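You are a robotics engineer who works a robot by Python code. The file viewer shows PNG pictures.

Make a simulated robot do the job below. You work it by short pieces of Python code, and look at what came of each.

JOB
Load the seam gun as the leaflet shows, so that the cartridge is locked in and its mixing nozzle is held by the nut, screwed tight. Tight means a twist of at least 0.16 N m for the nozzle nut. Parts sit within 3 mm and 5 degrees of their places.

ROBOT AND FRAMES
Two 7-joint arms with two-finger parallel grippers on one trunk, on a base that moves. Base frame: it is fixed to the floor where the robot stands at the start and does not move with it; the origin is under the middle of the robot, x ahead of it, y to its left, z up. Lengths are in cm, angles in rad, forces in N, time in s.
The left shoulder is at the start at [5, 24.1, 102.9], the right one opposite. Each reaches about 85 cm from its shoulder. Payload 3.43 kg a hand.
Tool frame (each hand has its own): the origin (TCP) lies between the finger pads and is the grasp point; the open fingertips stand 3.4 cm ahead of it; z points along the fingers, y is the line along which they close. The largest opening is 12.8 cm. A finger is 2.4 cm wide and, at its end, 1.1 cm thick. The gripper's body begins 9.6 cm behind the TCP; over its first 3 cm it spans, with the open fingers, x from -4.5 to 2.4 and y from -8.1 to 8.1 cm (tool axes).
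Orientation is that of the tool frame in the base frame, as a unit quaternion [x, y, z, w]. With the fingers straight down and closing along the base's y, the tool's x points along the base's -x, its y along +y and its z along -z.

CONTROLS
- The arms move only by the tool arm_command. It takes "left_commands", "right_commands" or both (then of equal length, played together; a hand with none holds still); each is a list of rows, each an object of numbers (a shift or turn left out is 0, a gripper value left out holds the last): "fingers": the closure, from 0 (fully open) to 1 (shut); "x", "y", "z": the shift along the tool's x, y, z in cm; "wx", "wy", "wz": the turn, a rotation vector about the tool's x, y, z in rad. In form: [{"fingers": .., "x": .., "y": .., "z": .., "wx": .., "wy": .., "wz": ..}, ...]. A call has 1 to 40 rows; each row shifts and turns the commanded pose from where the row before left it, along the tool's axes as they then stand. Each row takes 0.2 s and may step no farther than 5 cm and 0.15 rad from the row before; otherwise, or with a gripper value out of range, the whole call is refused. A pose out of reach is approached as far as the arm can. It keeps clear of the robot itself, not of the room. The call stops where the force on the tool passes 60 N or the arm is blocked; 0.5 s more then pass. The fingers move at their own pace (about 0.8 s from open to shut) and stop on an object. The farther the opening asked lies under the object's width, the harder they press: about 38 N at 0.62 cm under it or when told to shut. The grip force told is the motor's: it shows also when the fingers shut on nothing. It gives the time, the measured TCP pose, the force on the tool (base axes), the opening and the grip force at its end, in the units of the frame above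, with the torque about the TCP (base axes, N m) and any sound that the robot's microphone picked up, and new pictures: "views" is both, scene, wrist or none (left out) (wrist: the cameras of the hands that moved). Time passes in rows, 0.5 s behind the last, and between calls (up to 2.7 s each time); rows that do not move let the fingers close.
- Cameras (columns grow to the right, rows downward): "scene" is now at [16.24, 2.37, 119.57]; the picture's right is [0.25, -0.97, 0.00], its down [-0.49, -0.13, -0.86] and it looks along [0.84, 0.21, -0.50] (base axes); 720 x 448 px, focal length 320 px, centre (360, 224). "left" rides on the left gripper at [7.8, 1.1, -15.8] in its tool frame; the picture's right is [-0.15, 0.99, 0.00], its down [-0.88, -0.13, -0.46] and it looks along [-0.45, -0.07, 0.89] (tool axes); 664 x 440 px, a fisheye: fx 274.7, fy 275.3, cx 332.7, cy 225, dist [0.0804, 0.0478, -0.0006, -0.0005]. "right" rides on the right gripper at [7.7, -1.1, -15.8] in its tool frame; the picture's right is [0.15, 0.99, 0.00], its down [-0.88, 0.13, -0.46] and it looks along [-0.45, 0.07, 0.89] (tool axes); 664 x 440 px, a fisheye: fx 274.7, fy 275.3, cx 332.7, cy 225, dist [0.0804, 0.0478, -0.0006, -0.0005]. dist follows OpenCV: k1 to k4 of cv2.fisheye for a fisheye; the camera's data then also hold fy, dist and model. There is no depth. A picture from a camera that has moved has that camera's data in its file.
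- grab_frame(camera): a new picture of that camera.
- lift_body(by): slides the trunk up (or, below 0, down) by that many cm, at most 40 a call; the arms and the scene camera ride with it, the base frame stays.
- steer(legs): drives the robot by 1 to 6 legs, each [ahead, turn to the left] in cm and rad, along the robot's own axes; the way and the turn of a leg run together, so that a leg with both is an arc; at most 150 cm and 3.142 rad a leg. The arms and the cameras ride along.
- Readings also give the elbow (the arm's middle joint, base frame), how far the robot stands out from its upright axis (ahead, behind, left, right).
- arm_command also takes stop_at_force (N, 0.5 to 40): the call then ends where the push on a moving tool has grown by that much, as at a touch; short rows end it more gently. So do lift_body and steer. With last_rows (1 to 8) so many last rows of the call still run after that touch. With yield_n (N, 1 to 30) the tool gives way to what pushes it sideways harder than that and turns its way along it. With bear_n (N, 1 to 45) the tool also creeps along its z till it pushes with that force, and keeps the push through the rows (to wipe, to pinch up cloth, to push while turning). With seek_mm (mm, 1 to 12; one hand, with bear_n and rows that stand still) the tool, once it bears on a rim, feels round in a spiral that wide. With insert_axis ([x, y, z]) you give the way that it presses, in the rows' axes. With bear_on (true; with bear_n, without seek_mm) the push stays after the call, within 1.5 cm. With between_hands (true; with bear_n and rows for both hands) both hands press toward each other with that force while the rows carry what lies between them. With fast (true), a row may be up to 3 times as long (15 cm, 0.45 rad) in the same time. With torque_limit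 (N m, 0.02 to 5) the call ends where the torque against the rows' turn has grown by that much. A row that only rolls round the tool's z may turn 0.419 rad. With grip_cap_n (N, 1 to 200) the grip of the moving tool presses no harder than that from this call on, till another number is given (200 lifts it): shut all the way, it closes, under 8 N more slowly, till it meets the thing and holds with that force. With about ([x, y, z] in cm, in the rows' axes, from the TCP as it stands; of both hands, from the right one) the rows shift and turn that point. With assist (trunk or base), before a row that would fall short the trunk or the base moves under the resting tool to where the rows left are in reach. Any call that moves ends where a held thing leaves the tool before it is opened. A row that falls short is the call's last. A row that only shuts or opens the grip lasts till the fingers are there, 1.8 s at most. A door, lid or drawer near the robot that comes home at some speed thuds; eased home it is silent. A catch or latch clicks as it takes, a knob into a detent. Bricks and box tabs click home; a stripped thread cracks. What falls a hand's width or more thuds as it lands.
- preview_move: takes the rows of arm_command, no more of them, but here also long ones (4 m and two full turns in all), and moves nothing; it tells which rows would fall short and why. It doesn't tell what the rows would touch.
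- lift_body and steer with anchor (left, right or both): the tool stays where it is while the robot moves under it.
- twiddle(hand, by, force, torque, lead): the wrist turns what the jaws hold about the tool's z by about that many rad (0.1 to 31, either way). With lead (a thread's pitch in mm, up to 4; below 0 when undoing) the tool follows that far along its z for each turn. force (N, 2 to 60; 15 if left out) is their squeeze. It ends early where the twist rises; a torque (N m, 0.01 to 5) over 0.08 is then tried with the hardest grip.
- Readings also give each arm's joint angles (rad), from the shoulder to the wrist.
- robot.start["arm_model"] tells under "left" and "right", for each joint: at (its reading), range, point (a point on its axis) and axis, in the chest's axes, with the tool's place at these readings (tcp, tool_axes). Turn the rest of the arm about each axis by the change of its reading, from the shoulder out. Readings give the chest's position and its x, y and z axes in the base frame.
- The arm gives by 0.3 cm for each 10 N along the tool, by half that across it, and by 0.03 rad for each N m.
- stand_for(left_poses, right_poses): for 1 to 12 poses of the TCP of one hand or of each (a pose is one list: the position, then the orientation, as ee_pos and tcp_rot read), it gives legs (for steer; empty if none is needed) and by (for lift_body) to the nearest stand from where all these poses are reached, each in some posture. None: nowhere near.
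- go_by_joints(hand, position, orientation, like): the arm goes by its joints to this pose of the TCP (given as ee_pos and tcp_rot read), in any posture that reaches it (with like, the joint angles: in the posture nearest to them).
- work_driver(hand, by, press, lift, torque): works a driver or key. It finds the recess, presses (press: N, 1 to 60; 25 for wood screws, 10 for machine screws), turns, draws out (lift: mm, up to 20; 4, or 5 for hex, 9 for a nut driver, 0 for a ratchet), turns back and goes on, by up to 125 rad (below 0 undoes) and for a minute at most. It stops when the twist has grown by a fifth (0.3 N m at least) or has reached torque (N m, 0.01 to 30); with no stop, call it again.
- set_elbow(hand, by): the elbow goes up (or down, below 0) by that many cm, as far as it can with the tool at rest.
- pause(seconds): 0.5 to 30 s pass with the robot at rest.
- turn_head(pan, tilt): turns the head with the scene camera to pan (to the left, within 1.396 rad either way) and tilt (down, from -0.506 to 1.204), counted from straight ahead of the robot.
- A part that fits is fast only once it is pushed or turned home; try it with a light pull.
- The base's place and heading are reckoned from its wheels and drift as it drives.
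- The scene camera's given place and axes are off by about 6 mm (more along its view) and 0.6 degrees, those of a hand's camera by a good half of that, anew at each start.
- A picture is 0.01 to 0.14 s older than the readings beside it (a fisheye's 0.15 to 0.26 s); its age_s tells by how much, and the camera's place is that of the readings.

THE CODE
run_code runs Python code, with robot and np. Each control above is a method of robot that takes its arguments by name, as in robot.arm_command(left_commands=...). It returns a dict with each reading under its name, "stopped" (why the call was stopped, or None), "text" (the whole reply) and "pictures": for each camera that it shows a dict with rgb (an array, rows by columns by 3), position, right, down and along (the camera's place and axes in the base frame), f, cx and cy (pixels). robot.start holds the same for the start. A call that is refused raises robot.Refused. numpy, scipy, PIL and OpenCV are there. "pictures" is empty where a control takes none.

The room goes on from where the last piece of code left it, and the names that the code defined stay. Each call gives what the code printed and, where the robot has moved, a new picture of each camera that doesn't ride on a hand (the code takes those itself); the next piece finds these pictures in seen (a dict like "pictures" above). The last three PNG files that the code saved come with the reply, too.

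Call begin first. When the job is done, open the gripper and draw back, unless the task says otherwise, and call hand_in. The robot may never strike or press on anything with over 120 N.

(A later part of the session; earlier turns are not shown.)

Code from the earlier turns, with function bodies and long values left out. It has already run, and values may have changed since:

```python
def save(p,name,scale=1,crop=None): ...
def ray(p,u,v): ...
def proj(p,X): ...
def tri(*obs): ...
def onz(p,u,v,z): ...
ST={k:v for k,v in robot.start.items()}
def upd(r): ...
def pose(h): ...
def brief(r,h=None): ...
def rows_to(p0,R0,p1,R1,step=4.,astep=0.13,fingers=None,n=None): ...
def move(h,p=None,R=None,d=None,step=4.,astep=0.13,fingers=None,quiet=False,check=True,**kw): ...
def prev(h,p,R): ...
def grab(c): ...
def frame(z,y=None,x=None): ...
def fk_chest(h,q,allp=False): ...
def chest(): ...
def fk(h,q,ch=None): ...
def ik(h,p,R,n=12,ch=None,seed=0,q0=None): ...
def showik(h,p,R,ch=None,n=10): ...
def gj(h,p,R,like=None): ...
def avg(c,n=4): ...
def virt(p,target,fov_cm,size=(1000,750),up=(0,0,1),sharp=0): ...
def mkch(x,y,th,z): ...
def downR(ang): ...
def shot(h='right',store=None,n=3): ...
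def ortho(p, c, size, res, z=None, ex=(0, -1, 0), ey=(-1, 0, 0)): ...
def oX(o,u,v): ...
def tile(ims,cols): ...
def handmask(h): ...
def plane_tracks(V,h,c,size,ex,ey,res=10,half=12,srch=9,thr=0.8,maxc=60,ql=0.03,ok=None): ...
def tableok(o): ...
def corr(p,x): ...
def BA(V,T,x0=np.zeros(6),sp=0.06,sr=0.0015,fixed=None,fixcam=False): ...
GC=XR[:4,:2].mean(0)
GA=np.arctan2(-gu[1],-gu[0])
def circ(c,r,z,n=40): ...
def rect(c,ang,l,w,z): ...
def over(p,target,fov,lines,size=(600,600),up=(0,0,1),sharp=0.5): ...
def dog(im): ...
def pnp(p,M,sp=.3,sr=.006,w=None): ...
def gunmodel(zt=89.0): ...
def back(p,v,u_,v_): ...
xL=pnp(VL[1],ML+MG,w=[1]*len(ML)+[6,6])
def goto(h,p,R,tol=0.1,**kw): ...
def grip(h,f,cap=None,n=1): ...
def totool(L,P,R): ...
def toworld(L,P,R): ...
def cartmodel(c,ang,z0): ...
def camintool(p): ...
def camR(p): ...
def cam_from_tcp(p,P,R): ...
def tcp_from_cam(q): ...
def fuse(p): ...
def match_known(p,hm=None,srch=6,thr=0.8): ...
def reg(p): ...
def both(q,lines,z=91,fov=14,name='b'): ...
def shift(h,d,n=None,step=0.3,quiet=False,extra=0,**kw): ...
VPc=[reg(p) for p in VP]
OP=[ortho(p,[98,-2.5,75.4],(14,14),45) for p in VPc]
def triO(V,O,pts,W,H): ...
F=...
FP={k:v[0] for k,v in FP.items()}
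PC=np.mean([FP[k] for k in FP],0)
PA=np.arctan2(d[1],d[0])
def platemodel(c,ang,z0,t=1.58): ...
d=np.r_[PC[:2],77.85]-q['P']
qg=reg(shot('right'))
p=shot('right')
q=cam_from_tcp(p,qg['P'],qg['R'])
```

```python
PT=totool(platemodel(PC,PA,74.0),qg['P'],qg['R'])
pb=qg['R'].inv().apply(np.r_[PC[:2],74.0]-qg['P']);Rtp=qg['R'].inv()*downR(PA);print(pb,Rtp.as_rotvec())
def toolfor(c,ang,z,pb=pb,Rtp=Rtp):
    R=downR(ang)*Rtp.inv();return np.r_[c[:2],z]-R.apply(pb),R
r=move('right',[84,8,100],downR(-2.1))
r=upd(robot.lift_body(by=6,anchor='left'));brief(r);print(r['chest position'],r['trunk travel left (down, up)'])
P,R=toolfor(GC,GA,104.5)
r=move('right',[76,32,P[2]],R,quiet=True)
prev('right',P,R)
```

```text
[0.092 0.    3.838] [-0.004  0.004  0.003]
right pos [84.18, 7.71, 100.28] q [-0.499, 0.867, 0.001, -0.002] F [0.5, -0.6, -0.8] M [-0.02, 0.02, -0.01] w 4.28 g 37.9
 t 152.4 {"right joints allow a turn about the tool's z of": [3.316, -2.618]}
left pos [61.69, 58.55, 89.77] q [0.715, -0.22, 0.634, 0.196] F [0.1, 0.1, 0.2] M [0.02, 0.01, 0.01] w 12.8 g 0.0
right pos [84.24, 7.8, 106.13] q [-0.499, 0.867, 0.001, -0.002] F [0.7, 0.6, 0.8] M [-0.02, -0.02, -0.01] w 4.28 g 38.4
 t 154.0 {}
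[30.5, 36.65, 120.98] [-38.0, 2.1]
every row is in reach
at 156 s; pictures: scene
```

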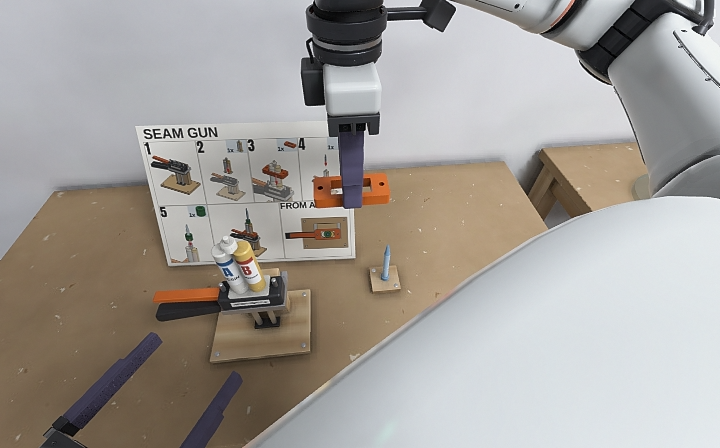

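```python
r=goto('right',P,R,step=3)
def lshot(n=4):
    l=avg('left',n);l=corr(l,xL);M=match_known(l);
    G=[(X,uv) for X,uv in M]
    return corr(l,pnp(l,M,sp=.06,sr=.002)) if len(M)>6 else l
def both(q,lines,z=91,fov=14,name='b',zq=None):
    l=lshot()
    save(np.hstack([over(q,[*GC,zq or z],fov*.7,lines,(600,800),up=-q['down'])['rgb'],over(l,[*GC,z],fov,lines,(900,800))['rgb']]),name);return l
q=reg(shot('right'))
GR=(0,255,0)
l=both(q,[(L,GR) for L in cartmodel(GC,GA,89.0)[1:3]]+toworld(PT,q['P'],q['R']),z=102,fov=15)
def perr(q,pb=pb,Rtp=Rtp):
    c=q['P']+q['R'].apply(pb);X=(q['R']*Rtp).as_matrix();print('  part base',c,'err',c[:2]-GC,'yaw err %.4f'%(np.arctan2(X[1,0],X[0,0])-GA),'tilt',X[:2,2]);return c
c=perr(q)
```

```text
right pos [74.01, 49.8, 108.38] q [-0.669, 0.743, -0.001, 0.004] F [-0.1, -1.2, 0.0] M [0.01, -0.05, -0.01] w 4.28 g 38.4
 t 158.6 {"right joints allow a turn about the tool's z of": [2.793, -3.142]}
113 pts med 0.05697949855247942 [-0.022 -0.068 -0.013] [-0.065 -0.135  0.005]
  true tcp [ 74.131  49.721 108.419] yaw -1.6760 z [  0.751   0.379 -99.996] read [ 74.02  49.79 108.38]
52 pts med 0.11989030228934892 [ 0.097  0.015 -0.093] [ 0.115 -0.006  0.114]
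  part base [ 74.15   49.644 104.581] err [-0.019  0.025] yaw err 0.0000 tilt [0.004 0.   ]
at 159 s; pictures: scene, b.png
```

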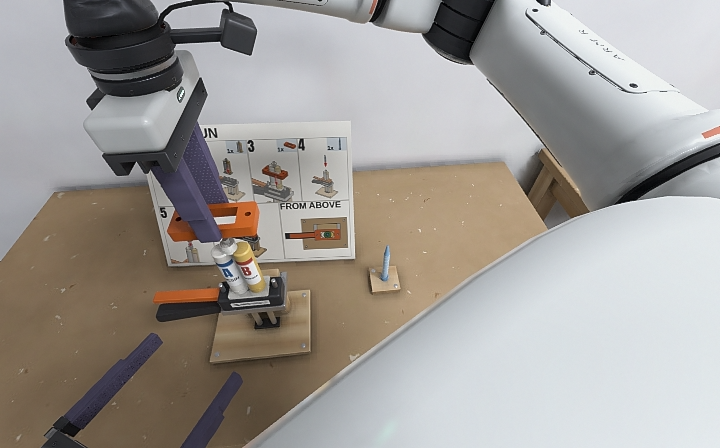

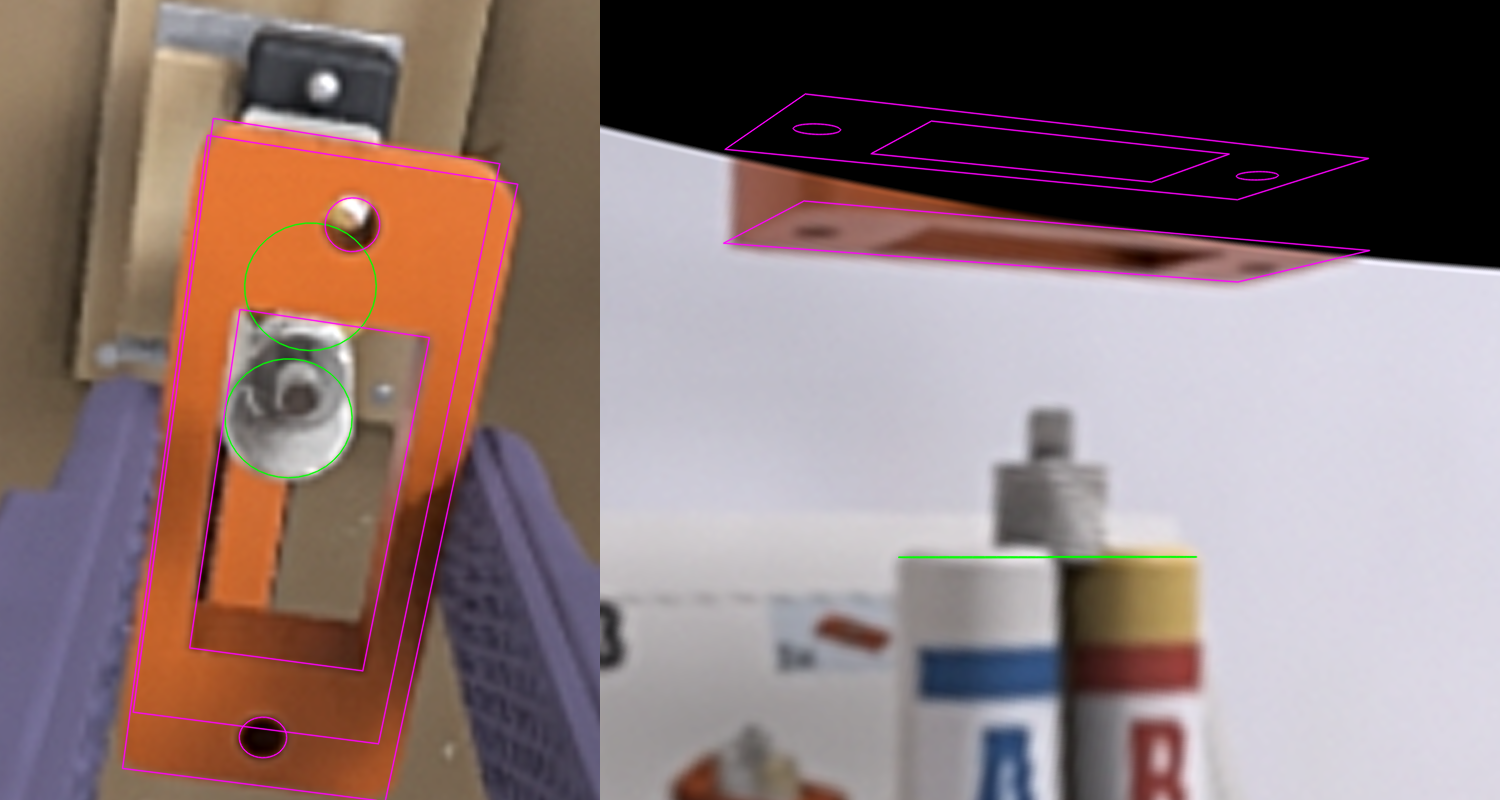

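```python
r=shift('right',[0,0,-4.5],step=0.5,stop_at_force=3)
q=reg(shot('right'));c=perr(q)
d=GC-c[:2]
if np.linalg.norm(d)>0.04:
    r=shift('right',[d[0],d[1],0],n=1);q=reg(shot('right'));c=perr(q)
l=both(q,[(L,GR) for L in cartmodel(GC,GA,89.0)[1:3]]+toworld(PT,q['P'],q['R']),z=100,fov=14)
```

```text
right pos [74.12, 49.62, 103.88] q [-0.669, 0.743, 0.0, 0.003] F [0.7, -0.2, -0.5] M [0.03, -0.01, 0.02] w 4.28 g 38.2
 t 161.6 {"right joints allow a turn about the tool's z of": [2.793, -3.142]}
110 pts med 0.058488514740716376 [-0.015 -0.077 -0.045] [-0.082 -0.135  0.011]
  true tcp [ 74.168  49.656 103.957] yaw -1.6760 z [  0.738   0.43  -99.996] read [ 74.07  49.7  103.97]
  part base [ 74.186  49.581 100.119] err [ 0.018 -0.038] yaw err 0.0000 tilt [0.003 0.001]
right pos [74.07, 49.7, 103.97] q [-0.669, 0.743, -0.001, 0.002] F [0.3, 0.0, -0.3] M [0.0, 0.01, 0.0] w 4.28 g 37.6
 t 162.3 {"right joints allow a turn about the tool's z of": [2.793, -3.142]}
109 pts med 0.057121774797721514 [-0.014 -0.069 -0.046] [-0.07  -0.146  0.002]
  true tcp [ 74.16   49.669 103.964] yaw -1.6758 z [  0.767   0.408 -99.996] read [ 74.06  49.71 103.97]
  part base [ 74.18   49.593 100.126] err [ 0.011 -0.026] yaw err 0.0002 tilt [0.004 0.001]
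54 pts med 0.1533601440983432 [ 0.097  0.011 -0.095] [0.121 0.001 0.121]
at 163 s; pictures: scene, b.png
```

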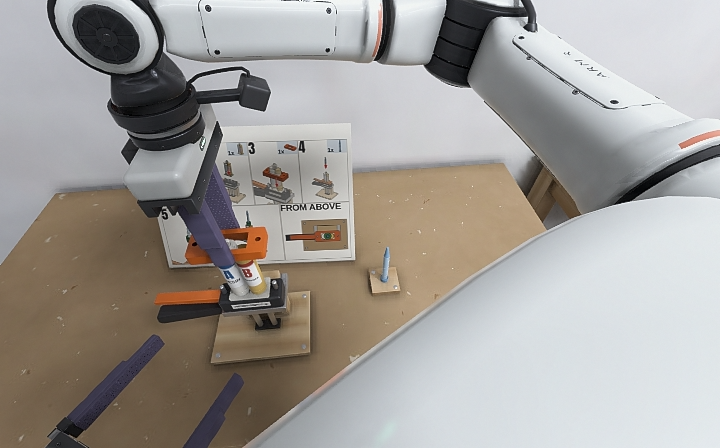

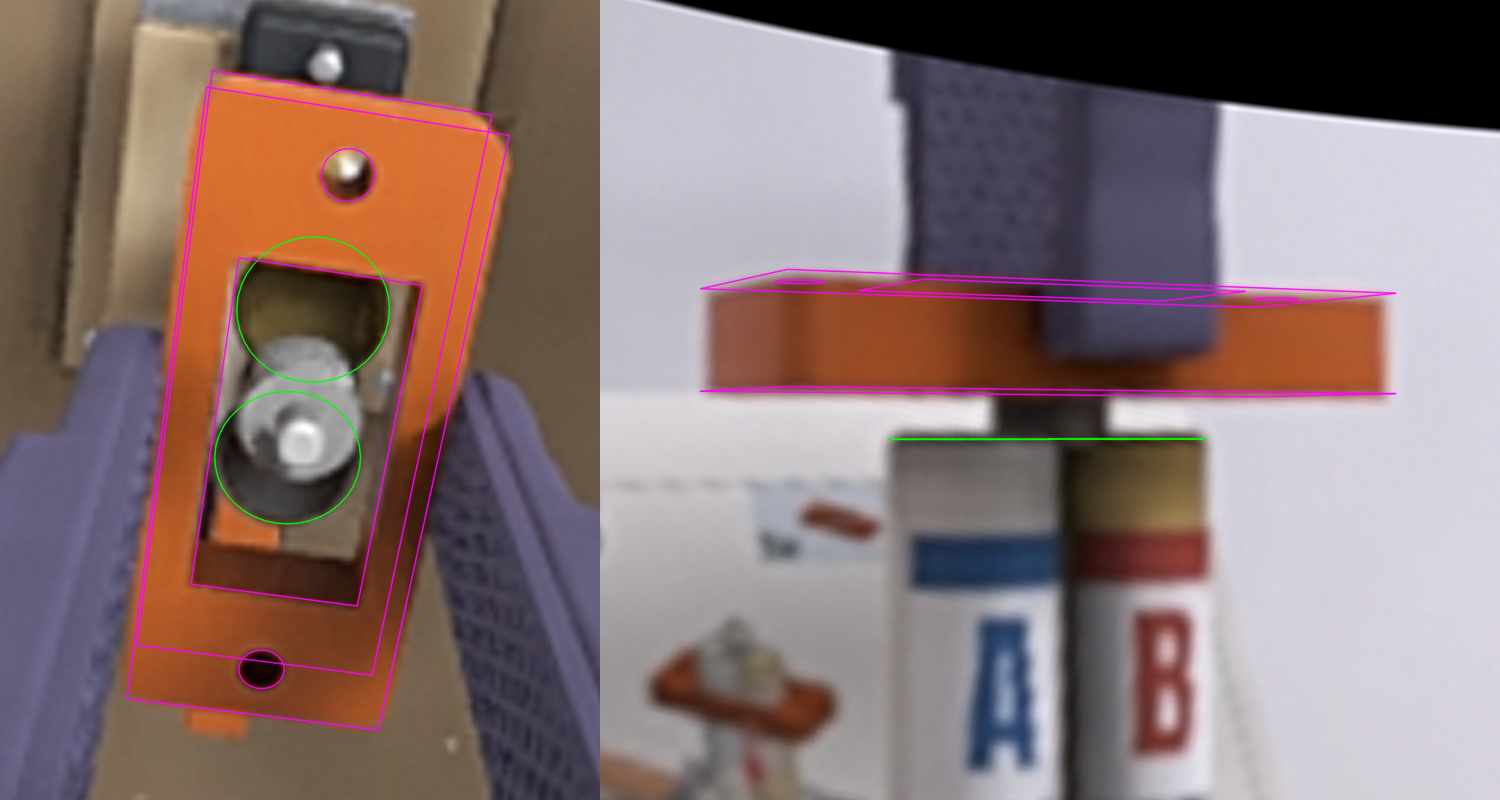

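```python
r=shift('right',[0,0,-2.4],step=0.12,stop_at_force=4)
q=reg(shot('right'));c=perr(q)
if not r['stopped']:
    d=GC-c[:2]
    r=shift('right',[d[0],d[1],91.3-c[2]],step=0.25,stop_at_force=4)
    q=reg(shot('right'));c=perr(q)
print(ST['right_wrist_force'],ST['right_moment'])
l=both(q,[(L,GR) for L in gunmodel(89.0)[:2]]+toworld(PT,q['P'],q['R']),z=c[2]+1,fov=15)
```

```text
right pos [74.18, 49.78, 101.5] q [-0.669, 0.743, -0.001, 0.002] F [1.5, -1.0, -0.4] M [-0.03, -0.01, -0.01] w 4.28 g 37.2
 t 167.1 {"right joints allow a turn about the tool's z of": [2.793, -3.142]}
105 pts med 0.04756317798934617 [-0.025  0.009  0.012] [-0.086 -0.107 -0.024]
  true tcp [ 74.141  49.776 101.51 ] yaw -1.6755 z [  0.685   0.415 -99.997] read [ 74.16  49.78 101.51]
  part base [74.158 49.7   97.672] err [-0.011  0.081] yaw err 0.0005 tilt [0.003 0.001]
right pos [74.2, 49.87, 94.99] q [-0.669, 0.743, -0.001, 0.002] F [0.4, 0.3, -0.6] M [-0.04, -0.01, 0.0] w 4.28 g 38.4
 t 173.3 {"right joints allow a turn about the tool's z of": [2.793, -3.142]}
96 pts med 0.05232290551171559 [ 0.007 -0.079 -0.035] [-0.051 -0.098 -0.059]
  true tcp [74.153 49.848 94.97 ] yaw -1.6755 z [  0.718   0.335 -99.997] read [74.21 49.87 94.99]
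  part base [74.171 49.769 91.132] err [0.002 0.15 ] yaw err 0.0006 tilt [ 0.003 -0.   ]
[0.0, -0.4, -0.1] [0.02, 0.02, -0.01]
52 pts med 0.1414766861431147 [ 0.1    0.012 -0.087] [ 0.115 -0.004  0.125]
at 174 s; pictures: scene, b.png
```

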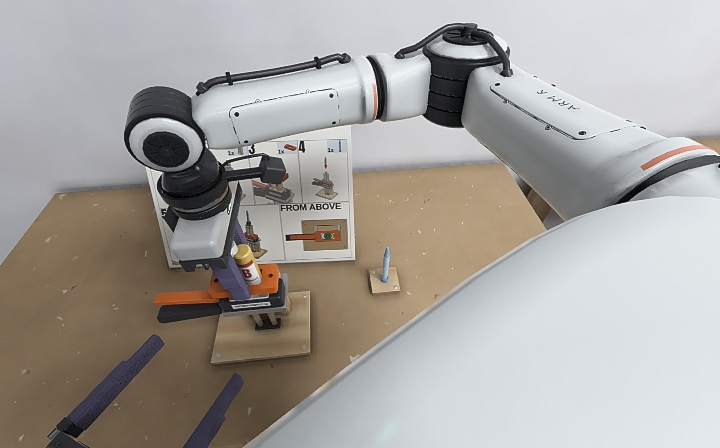

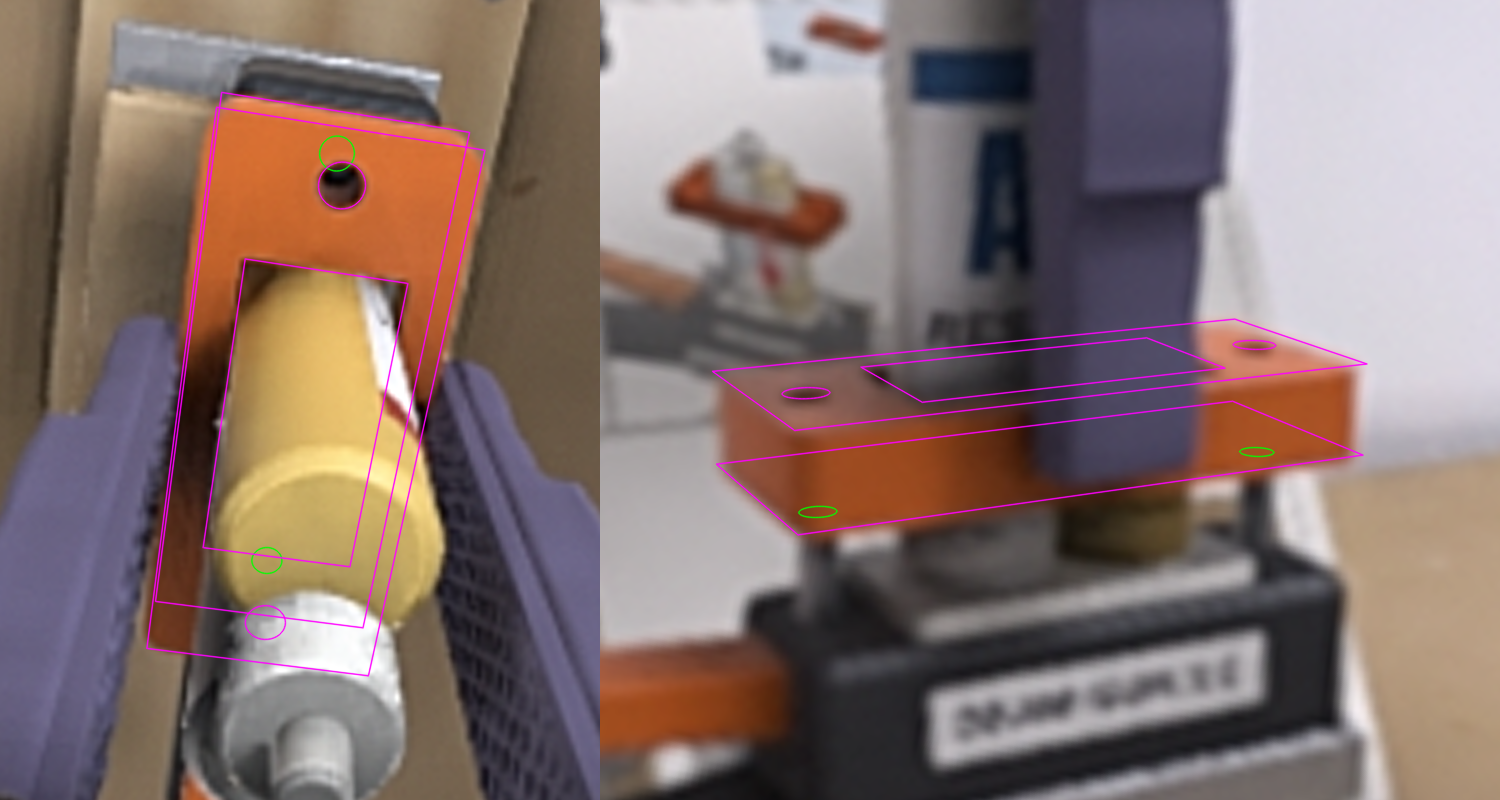

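```python
for i in range(3):
    d=GC-c[:2]
    if np.linalg.norm(d)<0.045: break
    r=shift('right',[d[0],d[1],0],n=1,extra=1);q=reg(shot('right'));c=perr(q)
r=shift('right',[0,-0.01,-2.1],step=0.1,stop_at_force=6)
q=reg(shot('right'));c=perr(q)
print(ST['right_wrist_force'],ST['right_moment'])
l=both(q,toworld(PT,q['P'],q['R'])[:1],z=c[2]+1,fov=15)
```

```text
right pos [74.09, 49.66, 94.86] q [-0.669, 0.743, 0.0, 0.003] F [-0.1, -0.6, 0.4] M [0.0, -0.01, 0.03] w 4.28 g 37.7
 t 174.5 {"right joints allow a turn about the tool's z of": [2.793, -3.142]}
97 pts med 0.059363054256522226 [-0.017  0.052 -0.107] [ 0.021 -0.096 -0.04 ]
  true tcp [74.128 49.679 95.01 ] yaw -1.6754 z [  0.757   0.428 -99.996] read [74.09 49.66 94.85]
  part base [74.147 49.604 91.172] err [-0.022 -0.015] yaw err 0.0006 tilt [0.004 0.001]
right pos [74.17, 49.69, 93.39] q [-0.669, 0.743, -0.001, 0.002] F [-0.7, 1.2, 0.4] M [-0.06, 0.1, -0.04] w 4.28 g 37.8
 t 179.9 {'stopped': "stopped in row 22 (right hand): the force on the tool changed by as much as was asked; the commanded pose now lies on the row's line, as far along as the tool got", "right joints allow a turn about the tool's z of": [2.793, -3.142], 'heard': 'snap', 'stopped in row 22 (right hand)': "the force on the tool changed by as much as was asked; the commanded pose now lies on the row's line, as far along as the tool got"}
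93 pts med 0.06998558162887036 [-0.019 -0.02  -0.036] [ 0.031 -0.08   0.005]
  true tcp [74.14  49.705 93.382] yaw -1.6762 z [  0.603   0.262 -99.998] read [74.17 49.69 93.39]
  part base [74.153 49.623 89.544] err [-0.016  0.005] yaw err -0.0002 tilt [ 0.002 -0.001]
[1.4, 0.2, 0.5] [0.01, 0.06, -0.07]
53 pts med 0.1468197829773814 [ 0.096  0.012 -0.089] [ 0.119 -0.004  0.121]
at 180 s; pictures: scene, b.png
```

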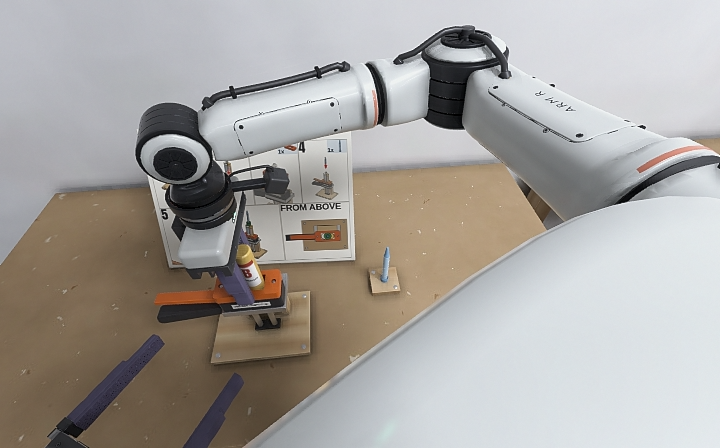

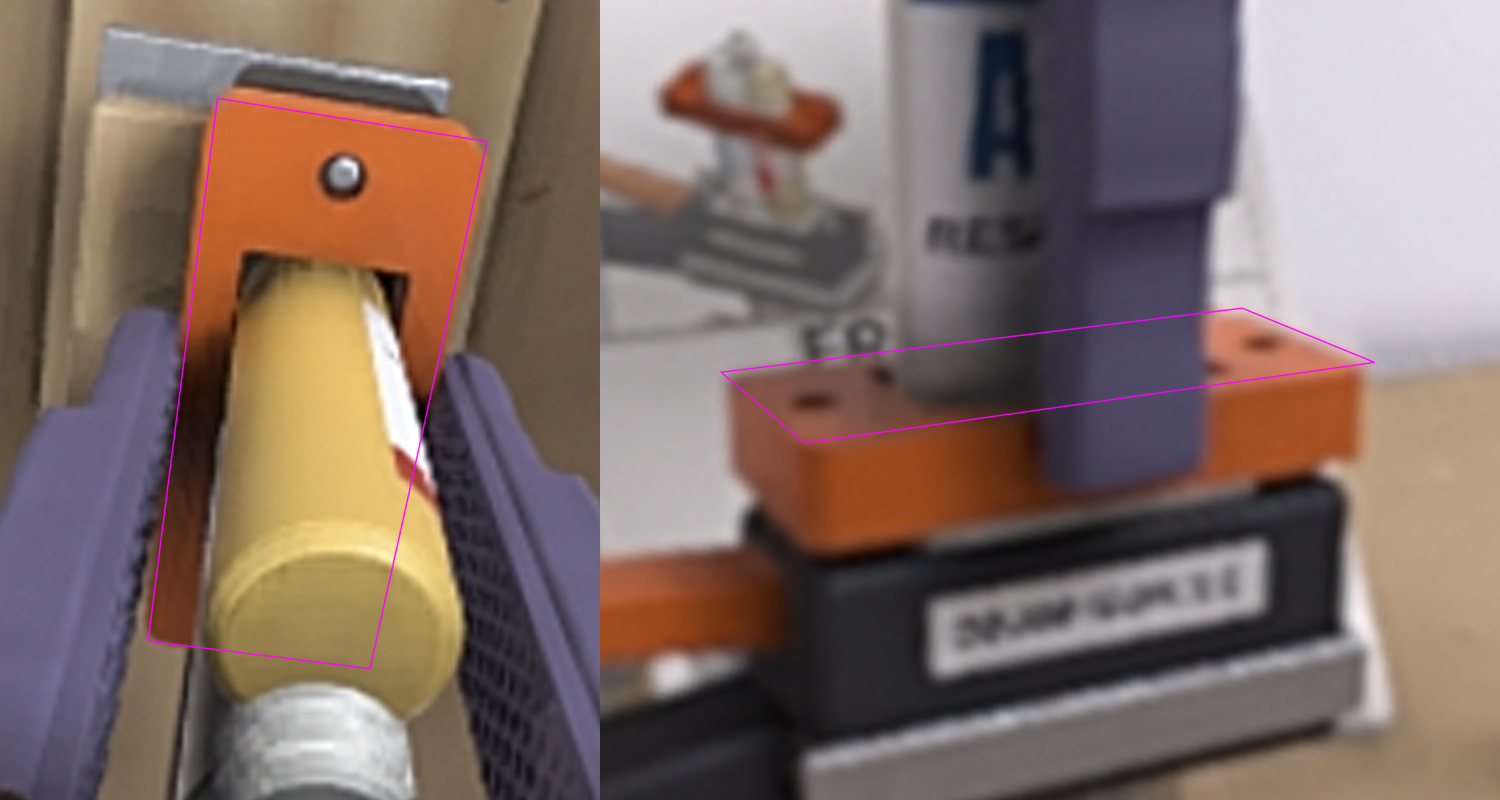

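```python
r=upd(robot.arm_command(right_commands=[dict(x=0.)]*8,bear_n=15));brief(r,'right')
r=upd(robot.pause(seconds=0.5));brief(r,'right')
r=shift('right',[0,0,0.5],step=0.05,stop_at_force=5)
q=reg(shot('right'));c=perr(q);print(ST['right_wrist_force'])
l=both(q,toworld(PT,q['P'],q['R'])[:1],z=90.5,fov=15)
```

```text
right pos [74.17, 49.69, 93.38] q [-0.668, 0.744, -0.001, 0.002] F [0.8, -2.6, 13.2] M [-0.18, 0.17, -0.02] w 4.28 g 38.1
 t 182.1 {"right joints allow a turn about the tool's z of": [2.793, -3.142]}
right pos [74.17, 49.69, 93.38] q [-0.668, 0.744, -0.001, 0.002] F [-0.4, -2.4, 14.4] M [-0.17, 0.17, 0.02] w 4.28 g 38.1
 t 182.6 {}
right pos [74.17, 49.69, 93.38] q [-0.669, 0.743, -0.001, 0.002] F [0.2, -0.1, -0.2] M [-0.04, 0.08, -0.03] w 4.28 g 38.4
 t 183.6 {'stopped': "stopped in row 2 (right hand): the force on the tool changed by as much as was asked; the commanded pose now lies on the row's line, as far along as the tool got", "right joints allow a turn about the tool's z of": [2.793, -3.142], 'stopped in row 2 (right hand)': "the force on the tool changed by as much as was asked; the commanded pose now lies on the row's line, as far along as the tool got"}
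93 pts med 0.07200336023652198 [-0.023 -0.018 -0.042] [ 0.022 -0.072  0.004]
  true tcp [74.142 49.703 93.386] yaw -1.6762 z [  0.597   0.288 -99.998] read [74.17 49.69 93.38]
  part base [74.155 49.622 89.548] err [-0.014  0.003] yaw err -0.0001 tilt [ 0.002 -0.001]
[0.7, -0.7, 0.8]
53 pts med 0.13062124168484956 [ 0.102  0.011 -0.088] [ 0.129 -0.007  0.126]
at 184 s; pictures: scene, b.png
```

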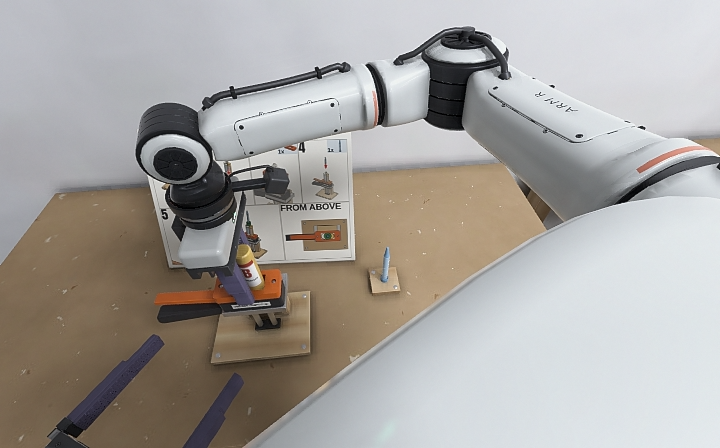

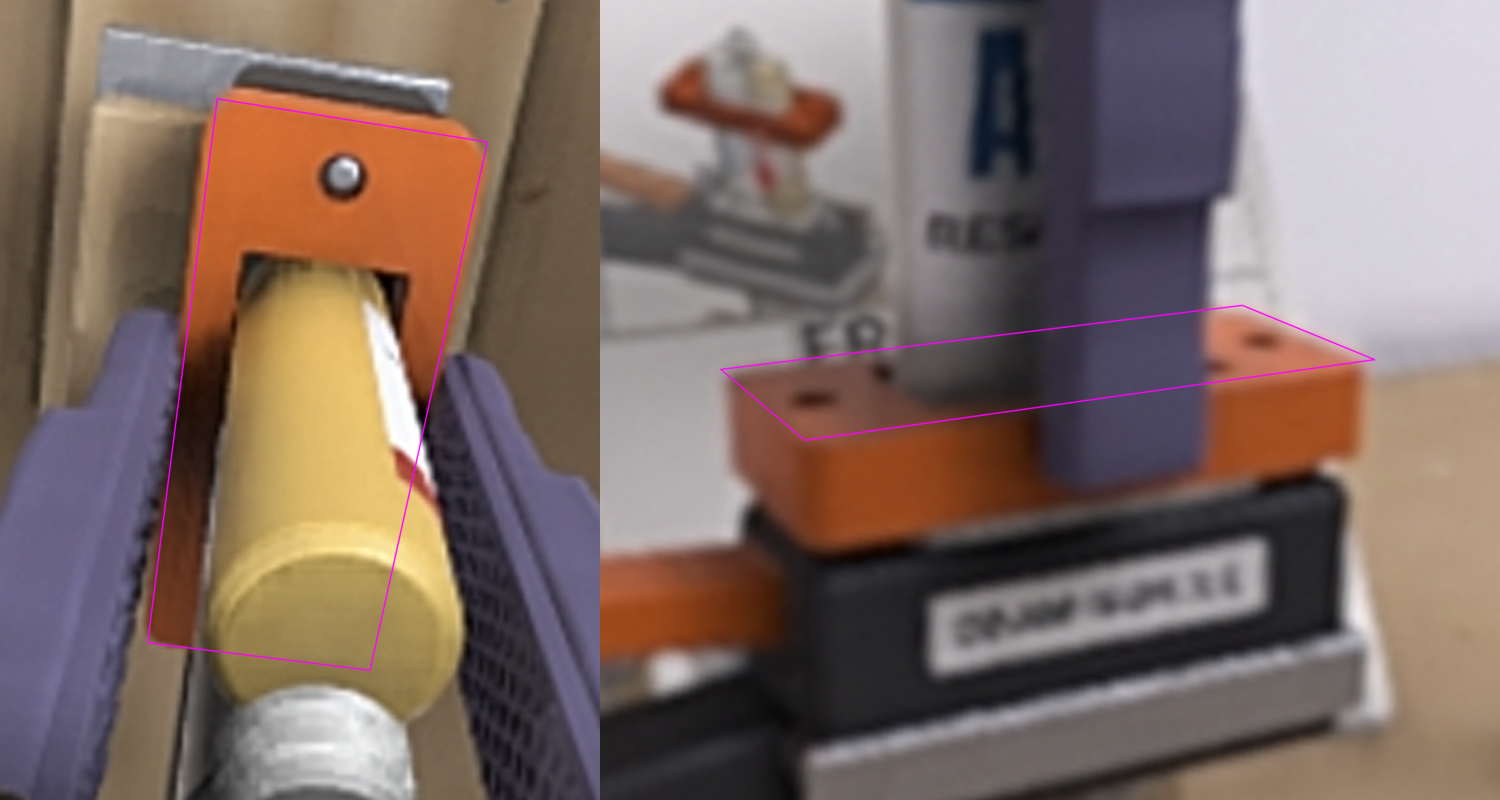

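```python
r=shift('right',[0,0,0.15],n=3,extra=3)
print(r['text'][-400:])
```

```text
right pos [74.17, 49.68, 93.39] q [-0.668, 0.744, 0.0, 0.002] F [0.7, 3.0, -5.3] M [-0.05, 0.0, -0.01] w 4.28 g 38.2
 t 185.3 {"right joints allow a turn about the tool's z of": [2.793, -3.142]}
, -1.504, 0.248]
right_elbow: [76.57, 19.74, 119.14]
right joints allow a turn about the tool's z of: [2.793, -3.142]
trunk travel left (down, up): [-38.6, 1.5]
robot x, y, heading: [30.72, 36.59, 0.435]
stands out: [51.7, 28.0, 56.6, 40.3]
chest position: [30.7, 36.73, 121.58]
chest axes: [[0.9064, 0.4225, -0.0006], [-0.4225, 0.9064, -0.0002], [0.0005, 0.0005, 1.0]]
head pan, tilt: [-0.648, 0.85]
at 185 s; pictures: scene
```

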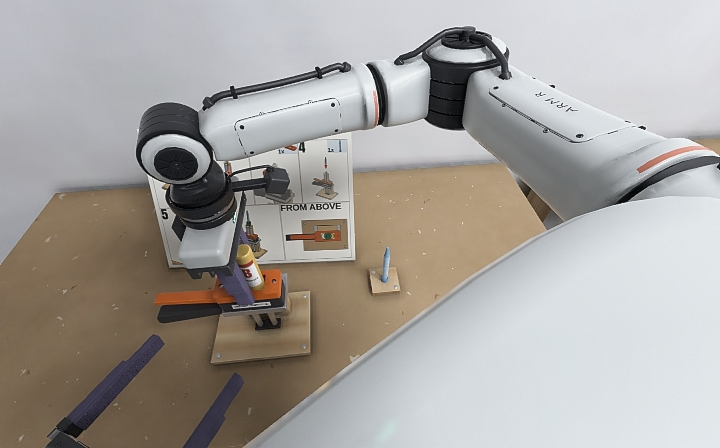

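```python
r=shift('right',[0,0,-0.15],n=2,extra=1)
r=grip('right',0.4)
r=shift('right',[0,0,14],step=2)
l=lshot();save(over(l,[*GC,94],18,[]  ,(900,900)),'b')
r=move('right',[78,26,104],downR(GA),quiet=True)
VN=[]
poses=[([79,24,94],downR(GA)),([78,22,91],frame([0.,0.55,-0.83],x=[0,-1,0])),([75,24,92],frame([0.45,0.1,-0.88],x=[-1,-0.3,0])),([79,24,94],downR(GA+0.5))]
for P,R in poses:
    prev('right',P,R)
    r=move('right',P,R,quiet=True)
    print(r['stopped'],r['right_ee_pos'],r['right_joint angles'],r['right_elbow'],r['chest position'])
    shot('right',VN)
VNc=[reg(p) for p in VN]
ON=[virt(p,[78.9,25,81],12,(450,700),up=-p['down']) for p in VNc]
save(tile(list(ON),4),'a')
```

```text
right pos [74.17, 49.68, 93.39] q [-0.668, 0.744, -0.001, 0.002] F [1.4, 2.4, -3.3] M [-0.03, 0.01, -0.05] w 4.28 g 38.2
 t 186.0 {"right joints allow a turn about the tool's z of": [2.793, -3.142]}
right pos [74.17, 49.7, 93.39] q [-0.669, 0.743, -0.001, 0.002] F [-0.6, 0.1, 0.4] M [-0.01, 0.0, 0.03] w 7.65 g 0.0
 t 187.2 {"right joints allow a turn about the tool's z of": [2.793, -3.142]}
right pos [73.87, 49.44, 107.65] q [-0.669, 0.743, 0.0, 0.002] F [-0.2, -0.5, -0.5] M [0.04, -0.02, 0.01] w 7.65 g 0.1
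 t 189.1 {"right joints allow a turn about the tool's z of": [2.793, -3.142]}
53 pts med 0.13741487039463607 [ 0.102  0.012 -0.113] [0.144 0.    0.138]
every row is in reach
None [79.24, 24.19, 93.97] [1.396, 1.225, -1.485, 2.054, 1.484, -1.531, -0.195] [68.33, -3.55, 118.97] [30.63, 36.66, 121.15]
every row is in reach
None [77.88, 21.91, 91.0] [1.175, 1.646, -1.555, 2.049, 1.93, -0.817, -0.977] [58.07, -11.05, 120.93] [30.66, 36.66, 121.15]
right hand would fall short: row 8, 9, 10 (row 8: joint 4 at its end (1 is at the shoulder); short by 0.3 cm and 0.052 rad; the last pose is in reach with the trunk moved by -20.0 cm; with assist the robot looks for a place from which the rows are in reach)
None [75.84, 23.47, 91.58] [1.115, 1.595, -1.536, 2.51, 0.805, -1.007, 0.96] [59.47, -10.58, 120.68] [30.65, 36.65, 121.15]
every row is in reach
None [79.07, 24.02, 94.13] [1.438, 1.237, -1.52, 2.068, 1.501, -1.524, -0.693] [68.17, -3.96, 119.24] [30.54, 36.73, 120.65]
29 pts med 0.26711811764701565 [-0.036  0.031  0.059] [-0.074 -0.079  0.044]
  true tcp [79.337 24.247 93.907] yaw -1.6818 z [  -0.03    -0.271 -100.   ] read [79.24 24.17 93.95]
67 pts med 0.1045173565369737 [-0.073  0.041  0.062] [-0.013 -0.102  0.01 ]
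  true tcp [77.926 22.052 91.015] yaw -1.5766 z [  0.375  55.499 -83.185] read [77.85 21.92 91.01]
73 pts med 0.11653248187772648 [-0.02   0.017  0.078] [-0.228 -0.117 -0.092]
  true tcp [76.001 23.569 91.633] yaw -2.5263 z [ 40.366  26.067 -87.699] read [75.83 23.47 91.57]
112 pts med 0.08188939119398242 [-0.078  0.039  0.117] [0.035 0.014 0.047]
  true tcp [79.063 24.071 94.023] yaw -1.1837 z [  -0.113    0.285 -100.   ] read [79.06 23.97 94.11]
at 200 s; pictures: scene, b.png, a.png
```

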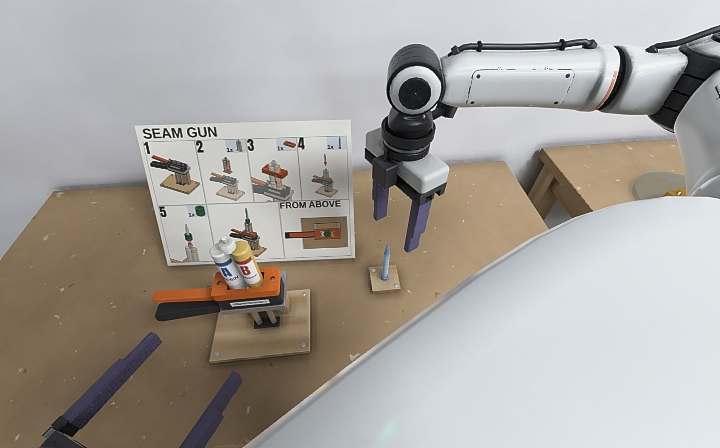

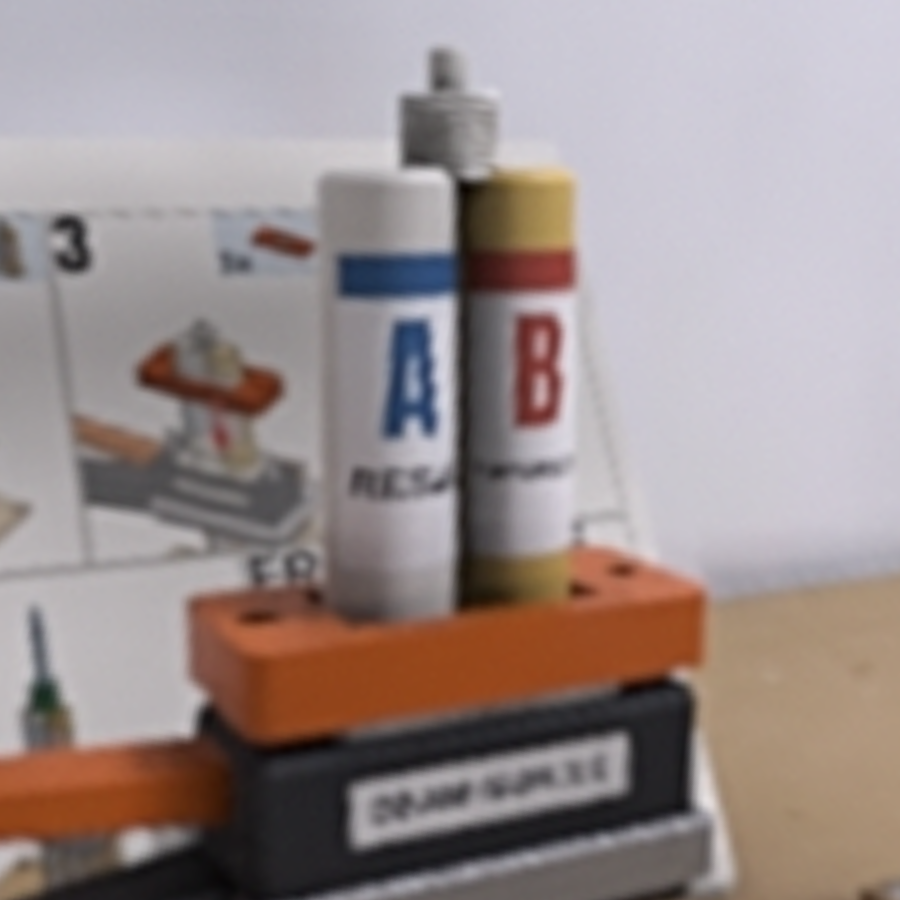

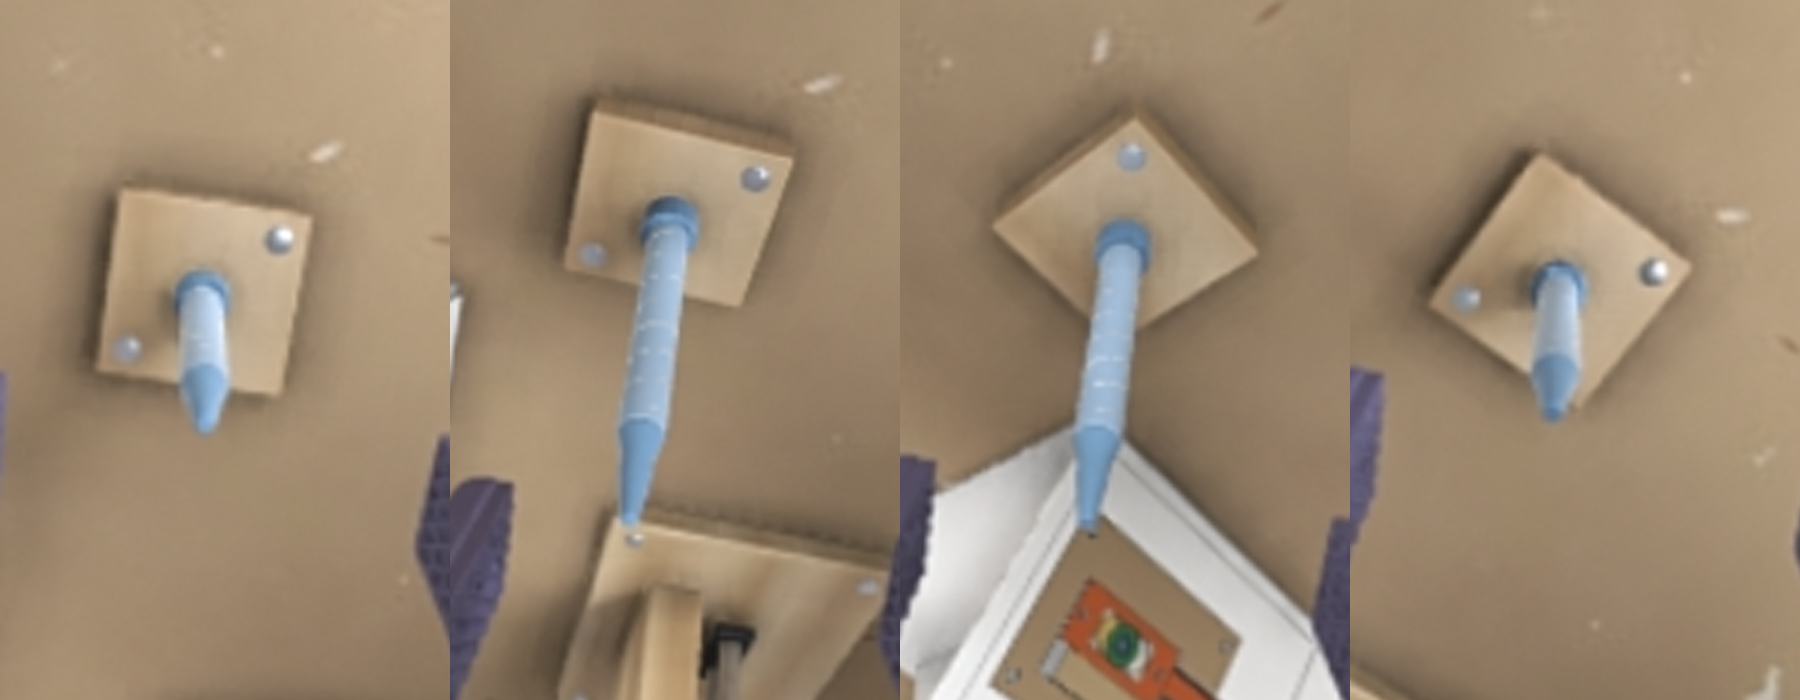

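```python
print('tip',tri(*[(v,*uv) for v,uv in zip(ON,[(207,424),(180,519),(187,522),(202,411)])]))
print('collar',tri(*[(v,*uv) for v,uv in zip(ON,[(203,301),(219,233),(222,252),(208,290)])]))
print('cone',tri(*[(v,*uv) for v,uv in zip(ON,[(205,386),(191,434),(197,442),(206,375)])]))
s1=tri(*[(v,*uv) for v,uv in zip(ON,[(279,239),(306,178),(232,157),(304,271)])]);s2=tri(*[(ON[i],*uv) for i,uv in {0:(127,349),1:(143,254),3:(116,299)}.items()]);print(s1,s2,(s1[0]+s2[0])/2)
print('corner',tri(*[(v,*uv) for v,uv in zip(ON,[(311,218),(344,160),(236,118),(341,267)])]))
```

```text
tip (array([79.474, 24.964, 86.623]), [0.04, 0.02, 0.01, 0.05])
collar (array([79.494, 24.943, 76.   ]), [0.05, 0.05, 0.07, 0.04])
cone (array([79.472, 24.943, 84.115]), [0.03, 0.01, 0.02, 0.01])
(array([77.174, 23.057, 75.317]), [0.01, 0.01, 0.01, 0.02]) (array([81.811, 26.836, 75.269]), [0.01, 0.02, 0.01]) [79.493 24.946 75.293]
corner (array([76.211, 22.354, 75.194]), [0.03, 0.02, 0.03, 0.01])
at 200 s; pictures: none, as the robot has not moved
```

```python
NC=np.array([79.485,24.95])
def nozmodel(c,z0): return [circ(c,.75,z0),circ(c,.75,z0+.7),circ(c,.575,z0+8.9),circ(c,.22,z0+11.4)]
r=goto('right',np.array([*NC,91.]),downR(GA),fingers=0.7)
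q=reg(shot('right'))
r=shift('right',np.r_[NC,83.]-q['P'],step=0.6,stop_at_force=3)
for i in range(3):
    q=reg(shot('right'));d=np.r_[NC,82.6]-q['P']
    if np.linalg.norm(d[:2])<0.05 and abs(d[2])<.2: break
    r=shift('right',d,n=1,extra=1,quiet=True)
save(over(q,[*NC,80],10,nozmodel(NC,75.2),(800,900),up=-q['down']),'a')
```

```text
right pos [79.6, 24.79, 91.08] q [-0.669, 0.743, -0.001, -0.004] F [0.0, 0.8, 0.0] M [0.0, 0.0, -0.01] w 3.89 g 0.1
 t 202.1 {"right joints allow a turn about the tool's z of": [3.142, -2.793]}
43 pts med 0.21680829016732162 [-0.007  0.087  0.07 ] [ 0.068 -0.104  0.021]
  true tcp [79.593 24.935 91.004] yaw -1.6768 z [ -0.232  -0.688 -99.997] read [79.61 24.82 91.08]
right pos [79.5, 24.8, 83.01] q [-0.669, 0.743, -0.001, -0.004] F [-0.2, -0.4, -0.1] M [0.02, -0.02, 0.01] w 3.89 g 0.0
 t 206.2 {"right joints allow a turn about the tool's z of": [3.142, -2.793]}
27 pts med 0.3485762594393691 [0.007 0.098 0.139] [ 0.026 -0.094 -0.007]
  true tcp [79.477 24.978 83.01 ] yaw -1.6761 z [ -0.263  -0.731 -99.997] read [79.49 24.81 83.04]
27 pts med 0.31955098166731943 [-0.062 -0.001  0.049] [ 0.087 -0.122  0.01 ]
  true tcp [79.383 24.962 82.585] yaw -1.6758 z [ -0.173  -0.738 -99.997] read [79.24 24.97 82.67]
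27 pts med 0.35816261859550735 [0.018 0.049 0.023] [ 0.055 -0.063 -0.02 ]
  true tcp [79.502 24.931 82.581] yaw -1.6764 z [ -0.233  -0.736 -99.997] read [79.54 24.96 82.61]
at 209 s; pictures: scene, a.png
```

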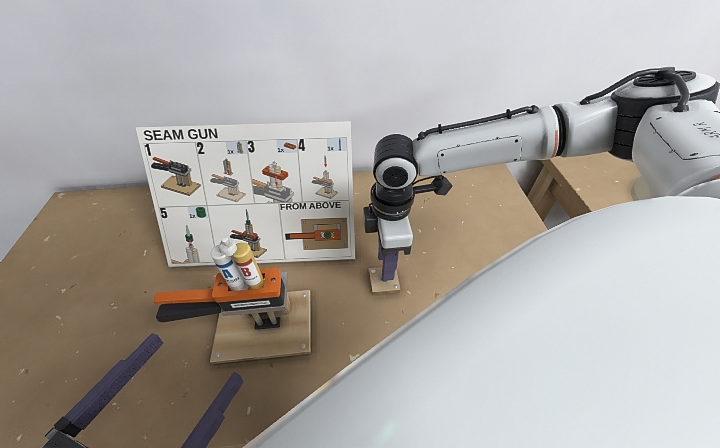

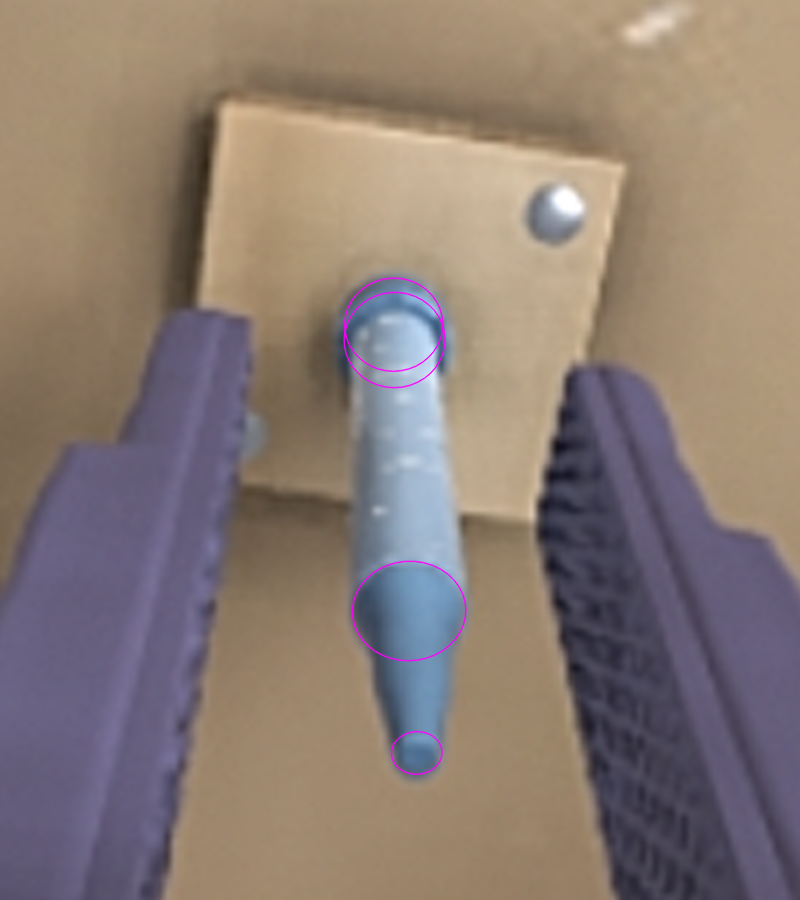

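```python
r=grip('right',0.85)
r=grip('right',1.0,20,n=3)
qg=reg(shot('right'))
r=shift('right',[0,0,3],step=0.2,stop_at_force=8)
p=shot('right');q=cam_from_tcp(p,qg['P'],qg['R'])
save(np.hstack([over(a,[*NC,80],8,nozmodel(NC,75.2),(700,900),up=-a['down'])['rgb'] for a in(qg,q)]),'a')
```

```text
right pos [79.54, 24.96, 82.61] q [-0.669, 0.743, -0.001, -0.003] F [0.0, 0.1, 0.2] M [0.0, 0.03, -0.01] w 1.87 g 0.1
 t 209.6 {"right joints allow a turn about the tool's z of": [3.142, -2.793]}
right pos [79.55, 24.96, 82.61] q [-0.669, 0.743, -0.001, -0.003] F [-0.3, -0.2, -0.9] M [0.01, -0.03, -0.05] w 1.12 g 17.6
 t 210.8 {"right joints allow a turn about the tool's z of": [3.142, -2.793]}
27 pts med 0.34269961208008937 [0.018 0.056 0.023] [ 0.06  -0.056 -0.019]
  true tcp [79.507 24.937 82.583] yaw -1.6763 z [ -0.234  -0.74  -99.997] read [79.55 24.96 82.61]
right pos [79.47, 24.76, 85.71] q [-0.669, 0.743, -0.001, -0.003] F [0.2, -1.7, 0.2] M [-0.02, -0.03, 0.0] w 1.12 g 18.2
 t 214.8 {"right joints allow a turn about the tool's z of": [3.142, -2.793]}
at 215 s; pictures: scene, a.png
```

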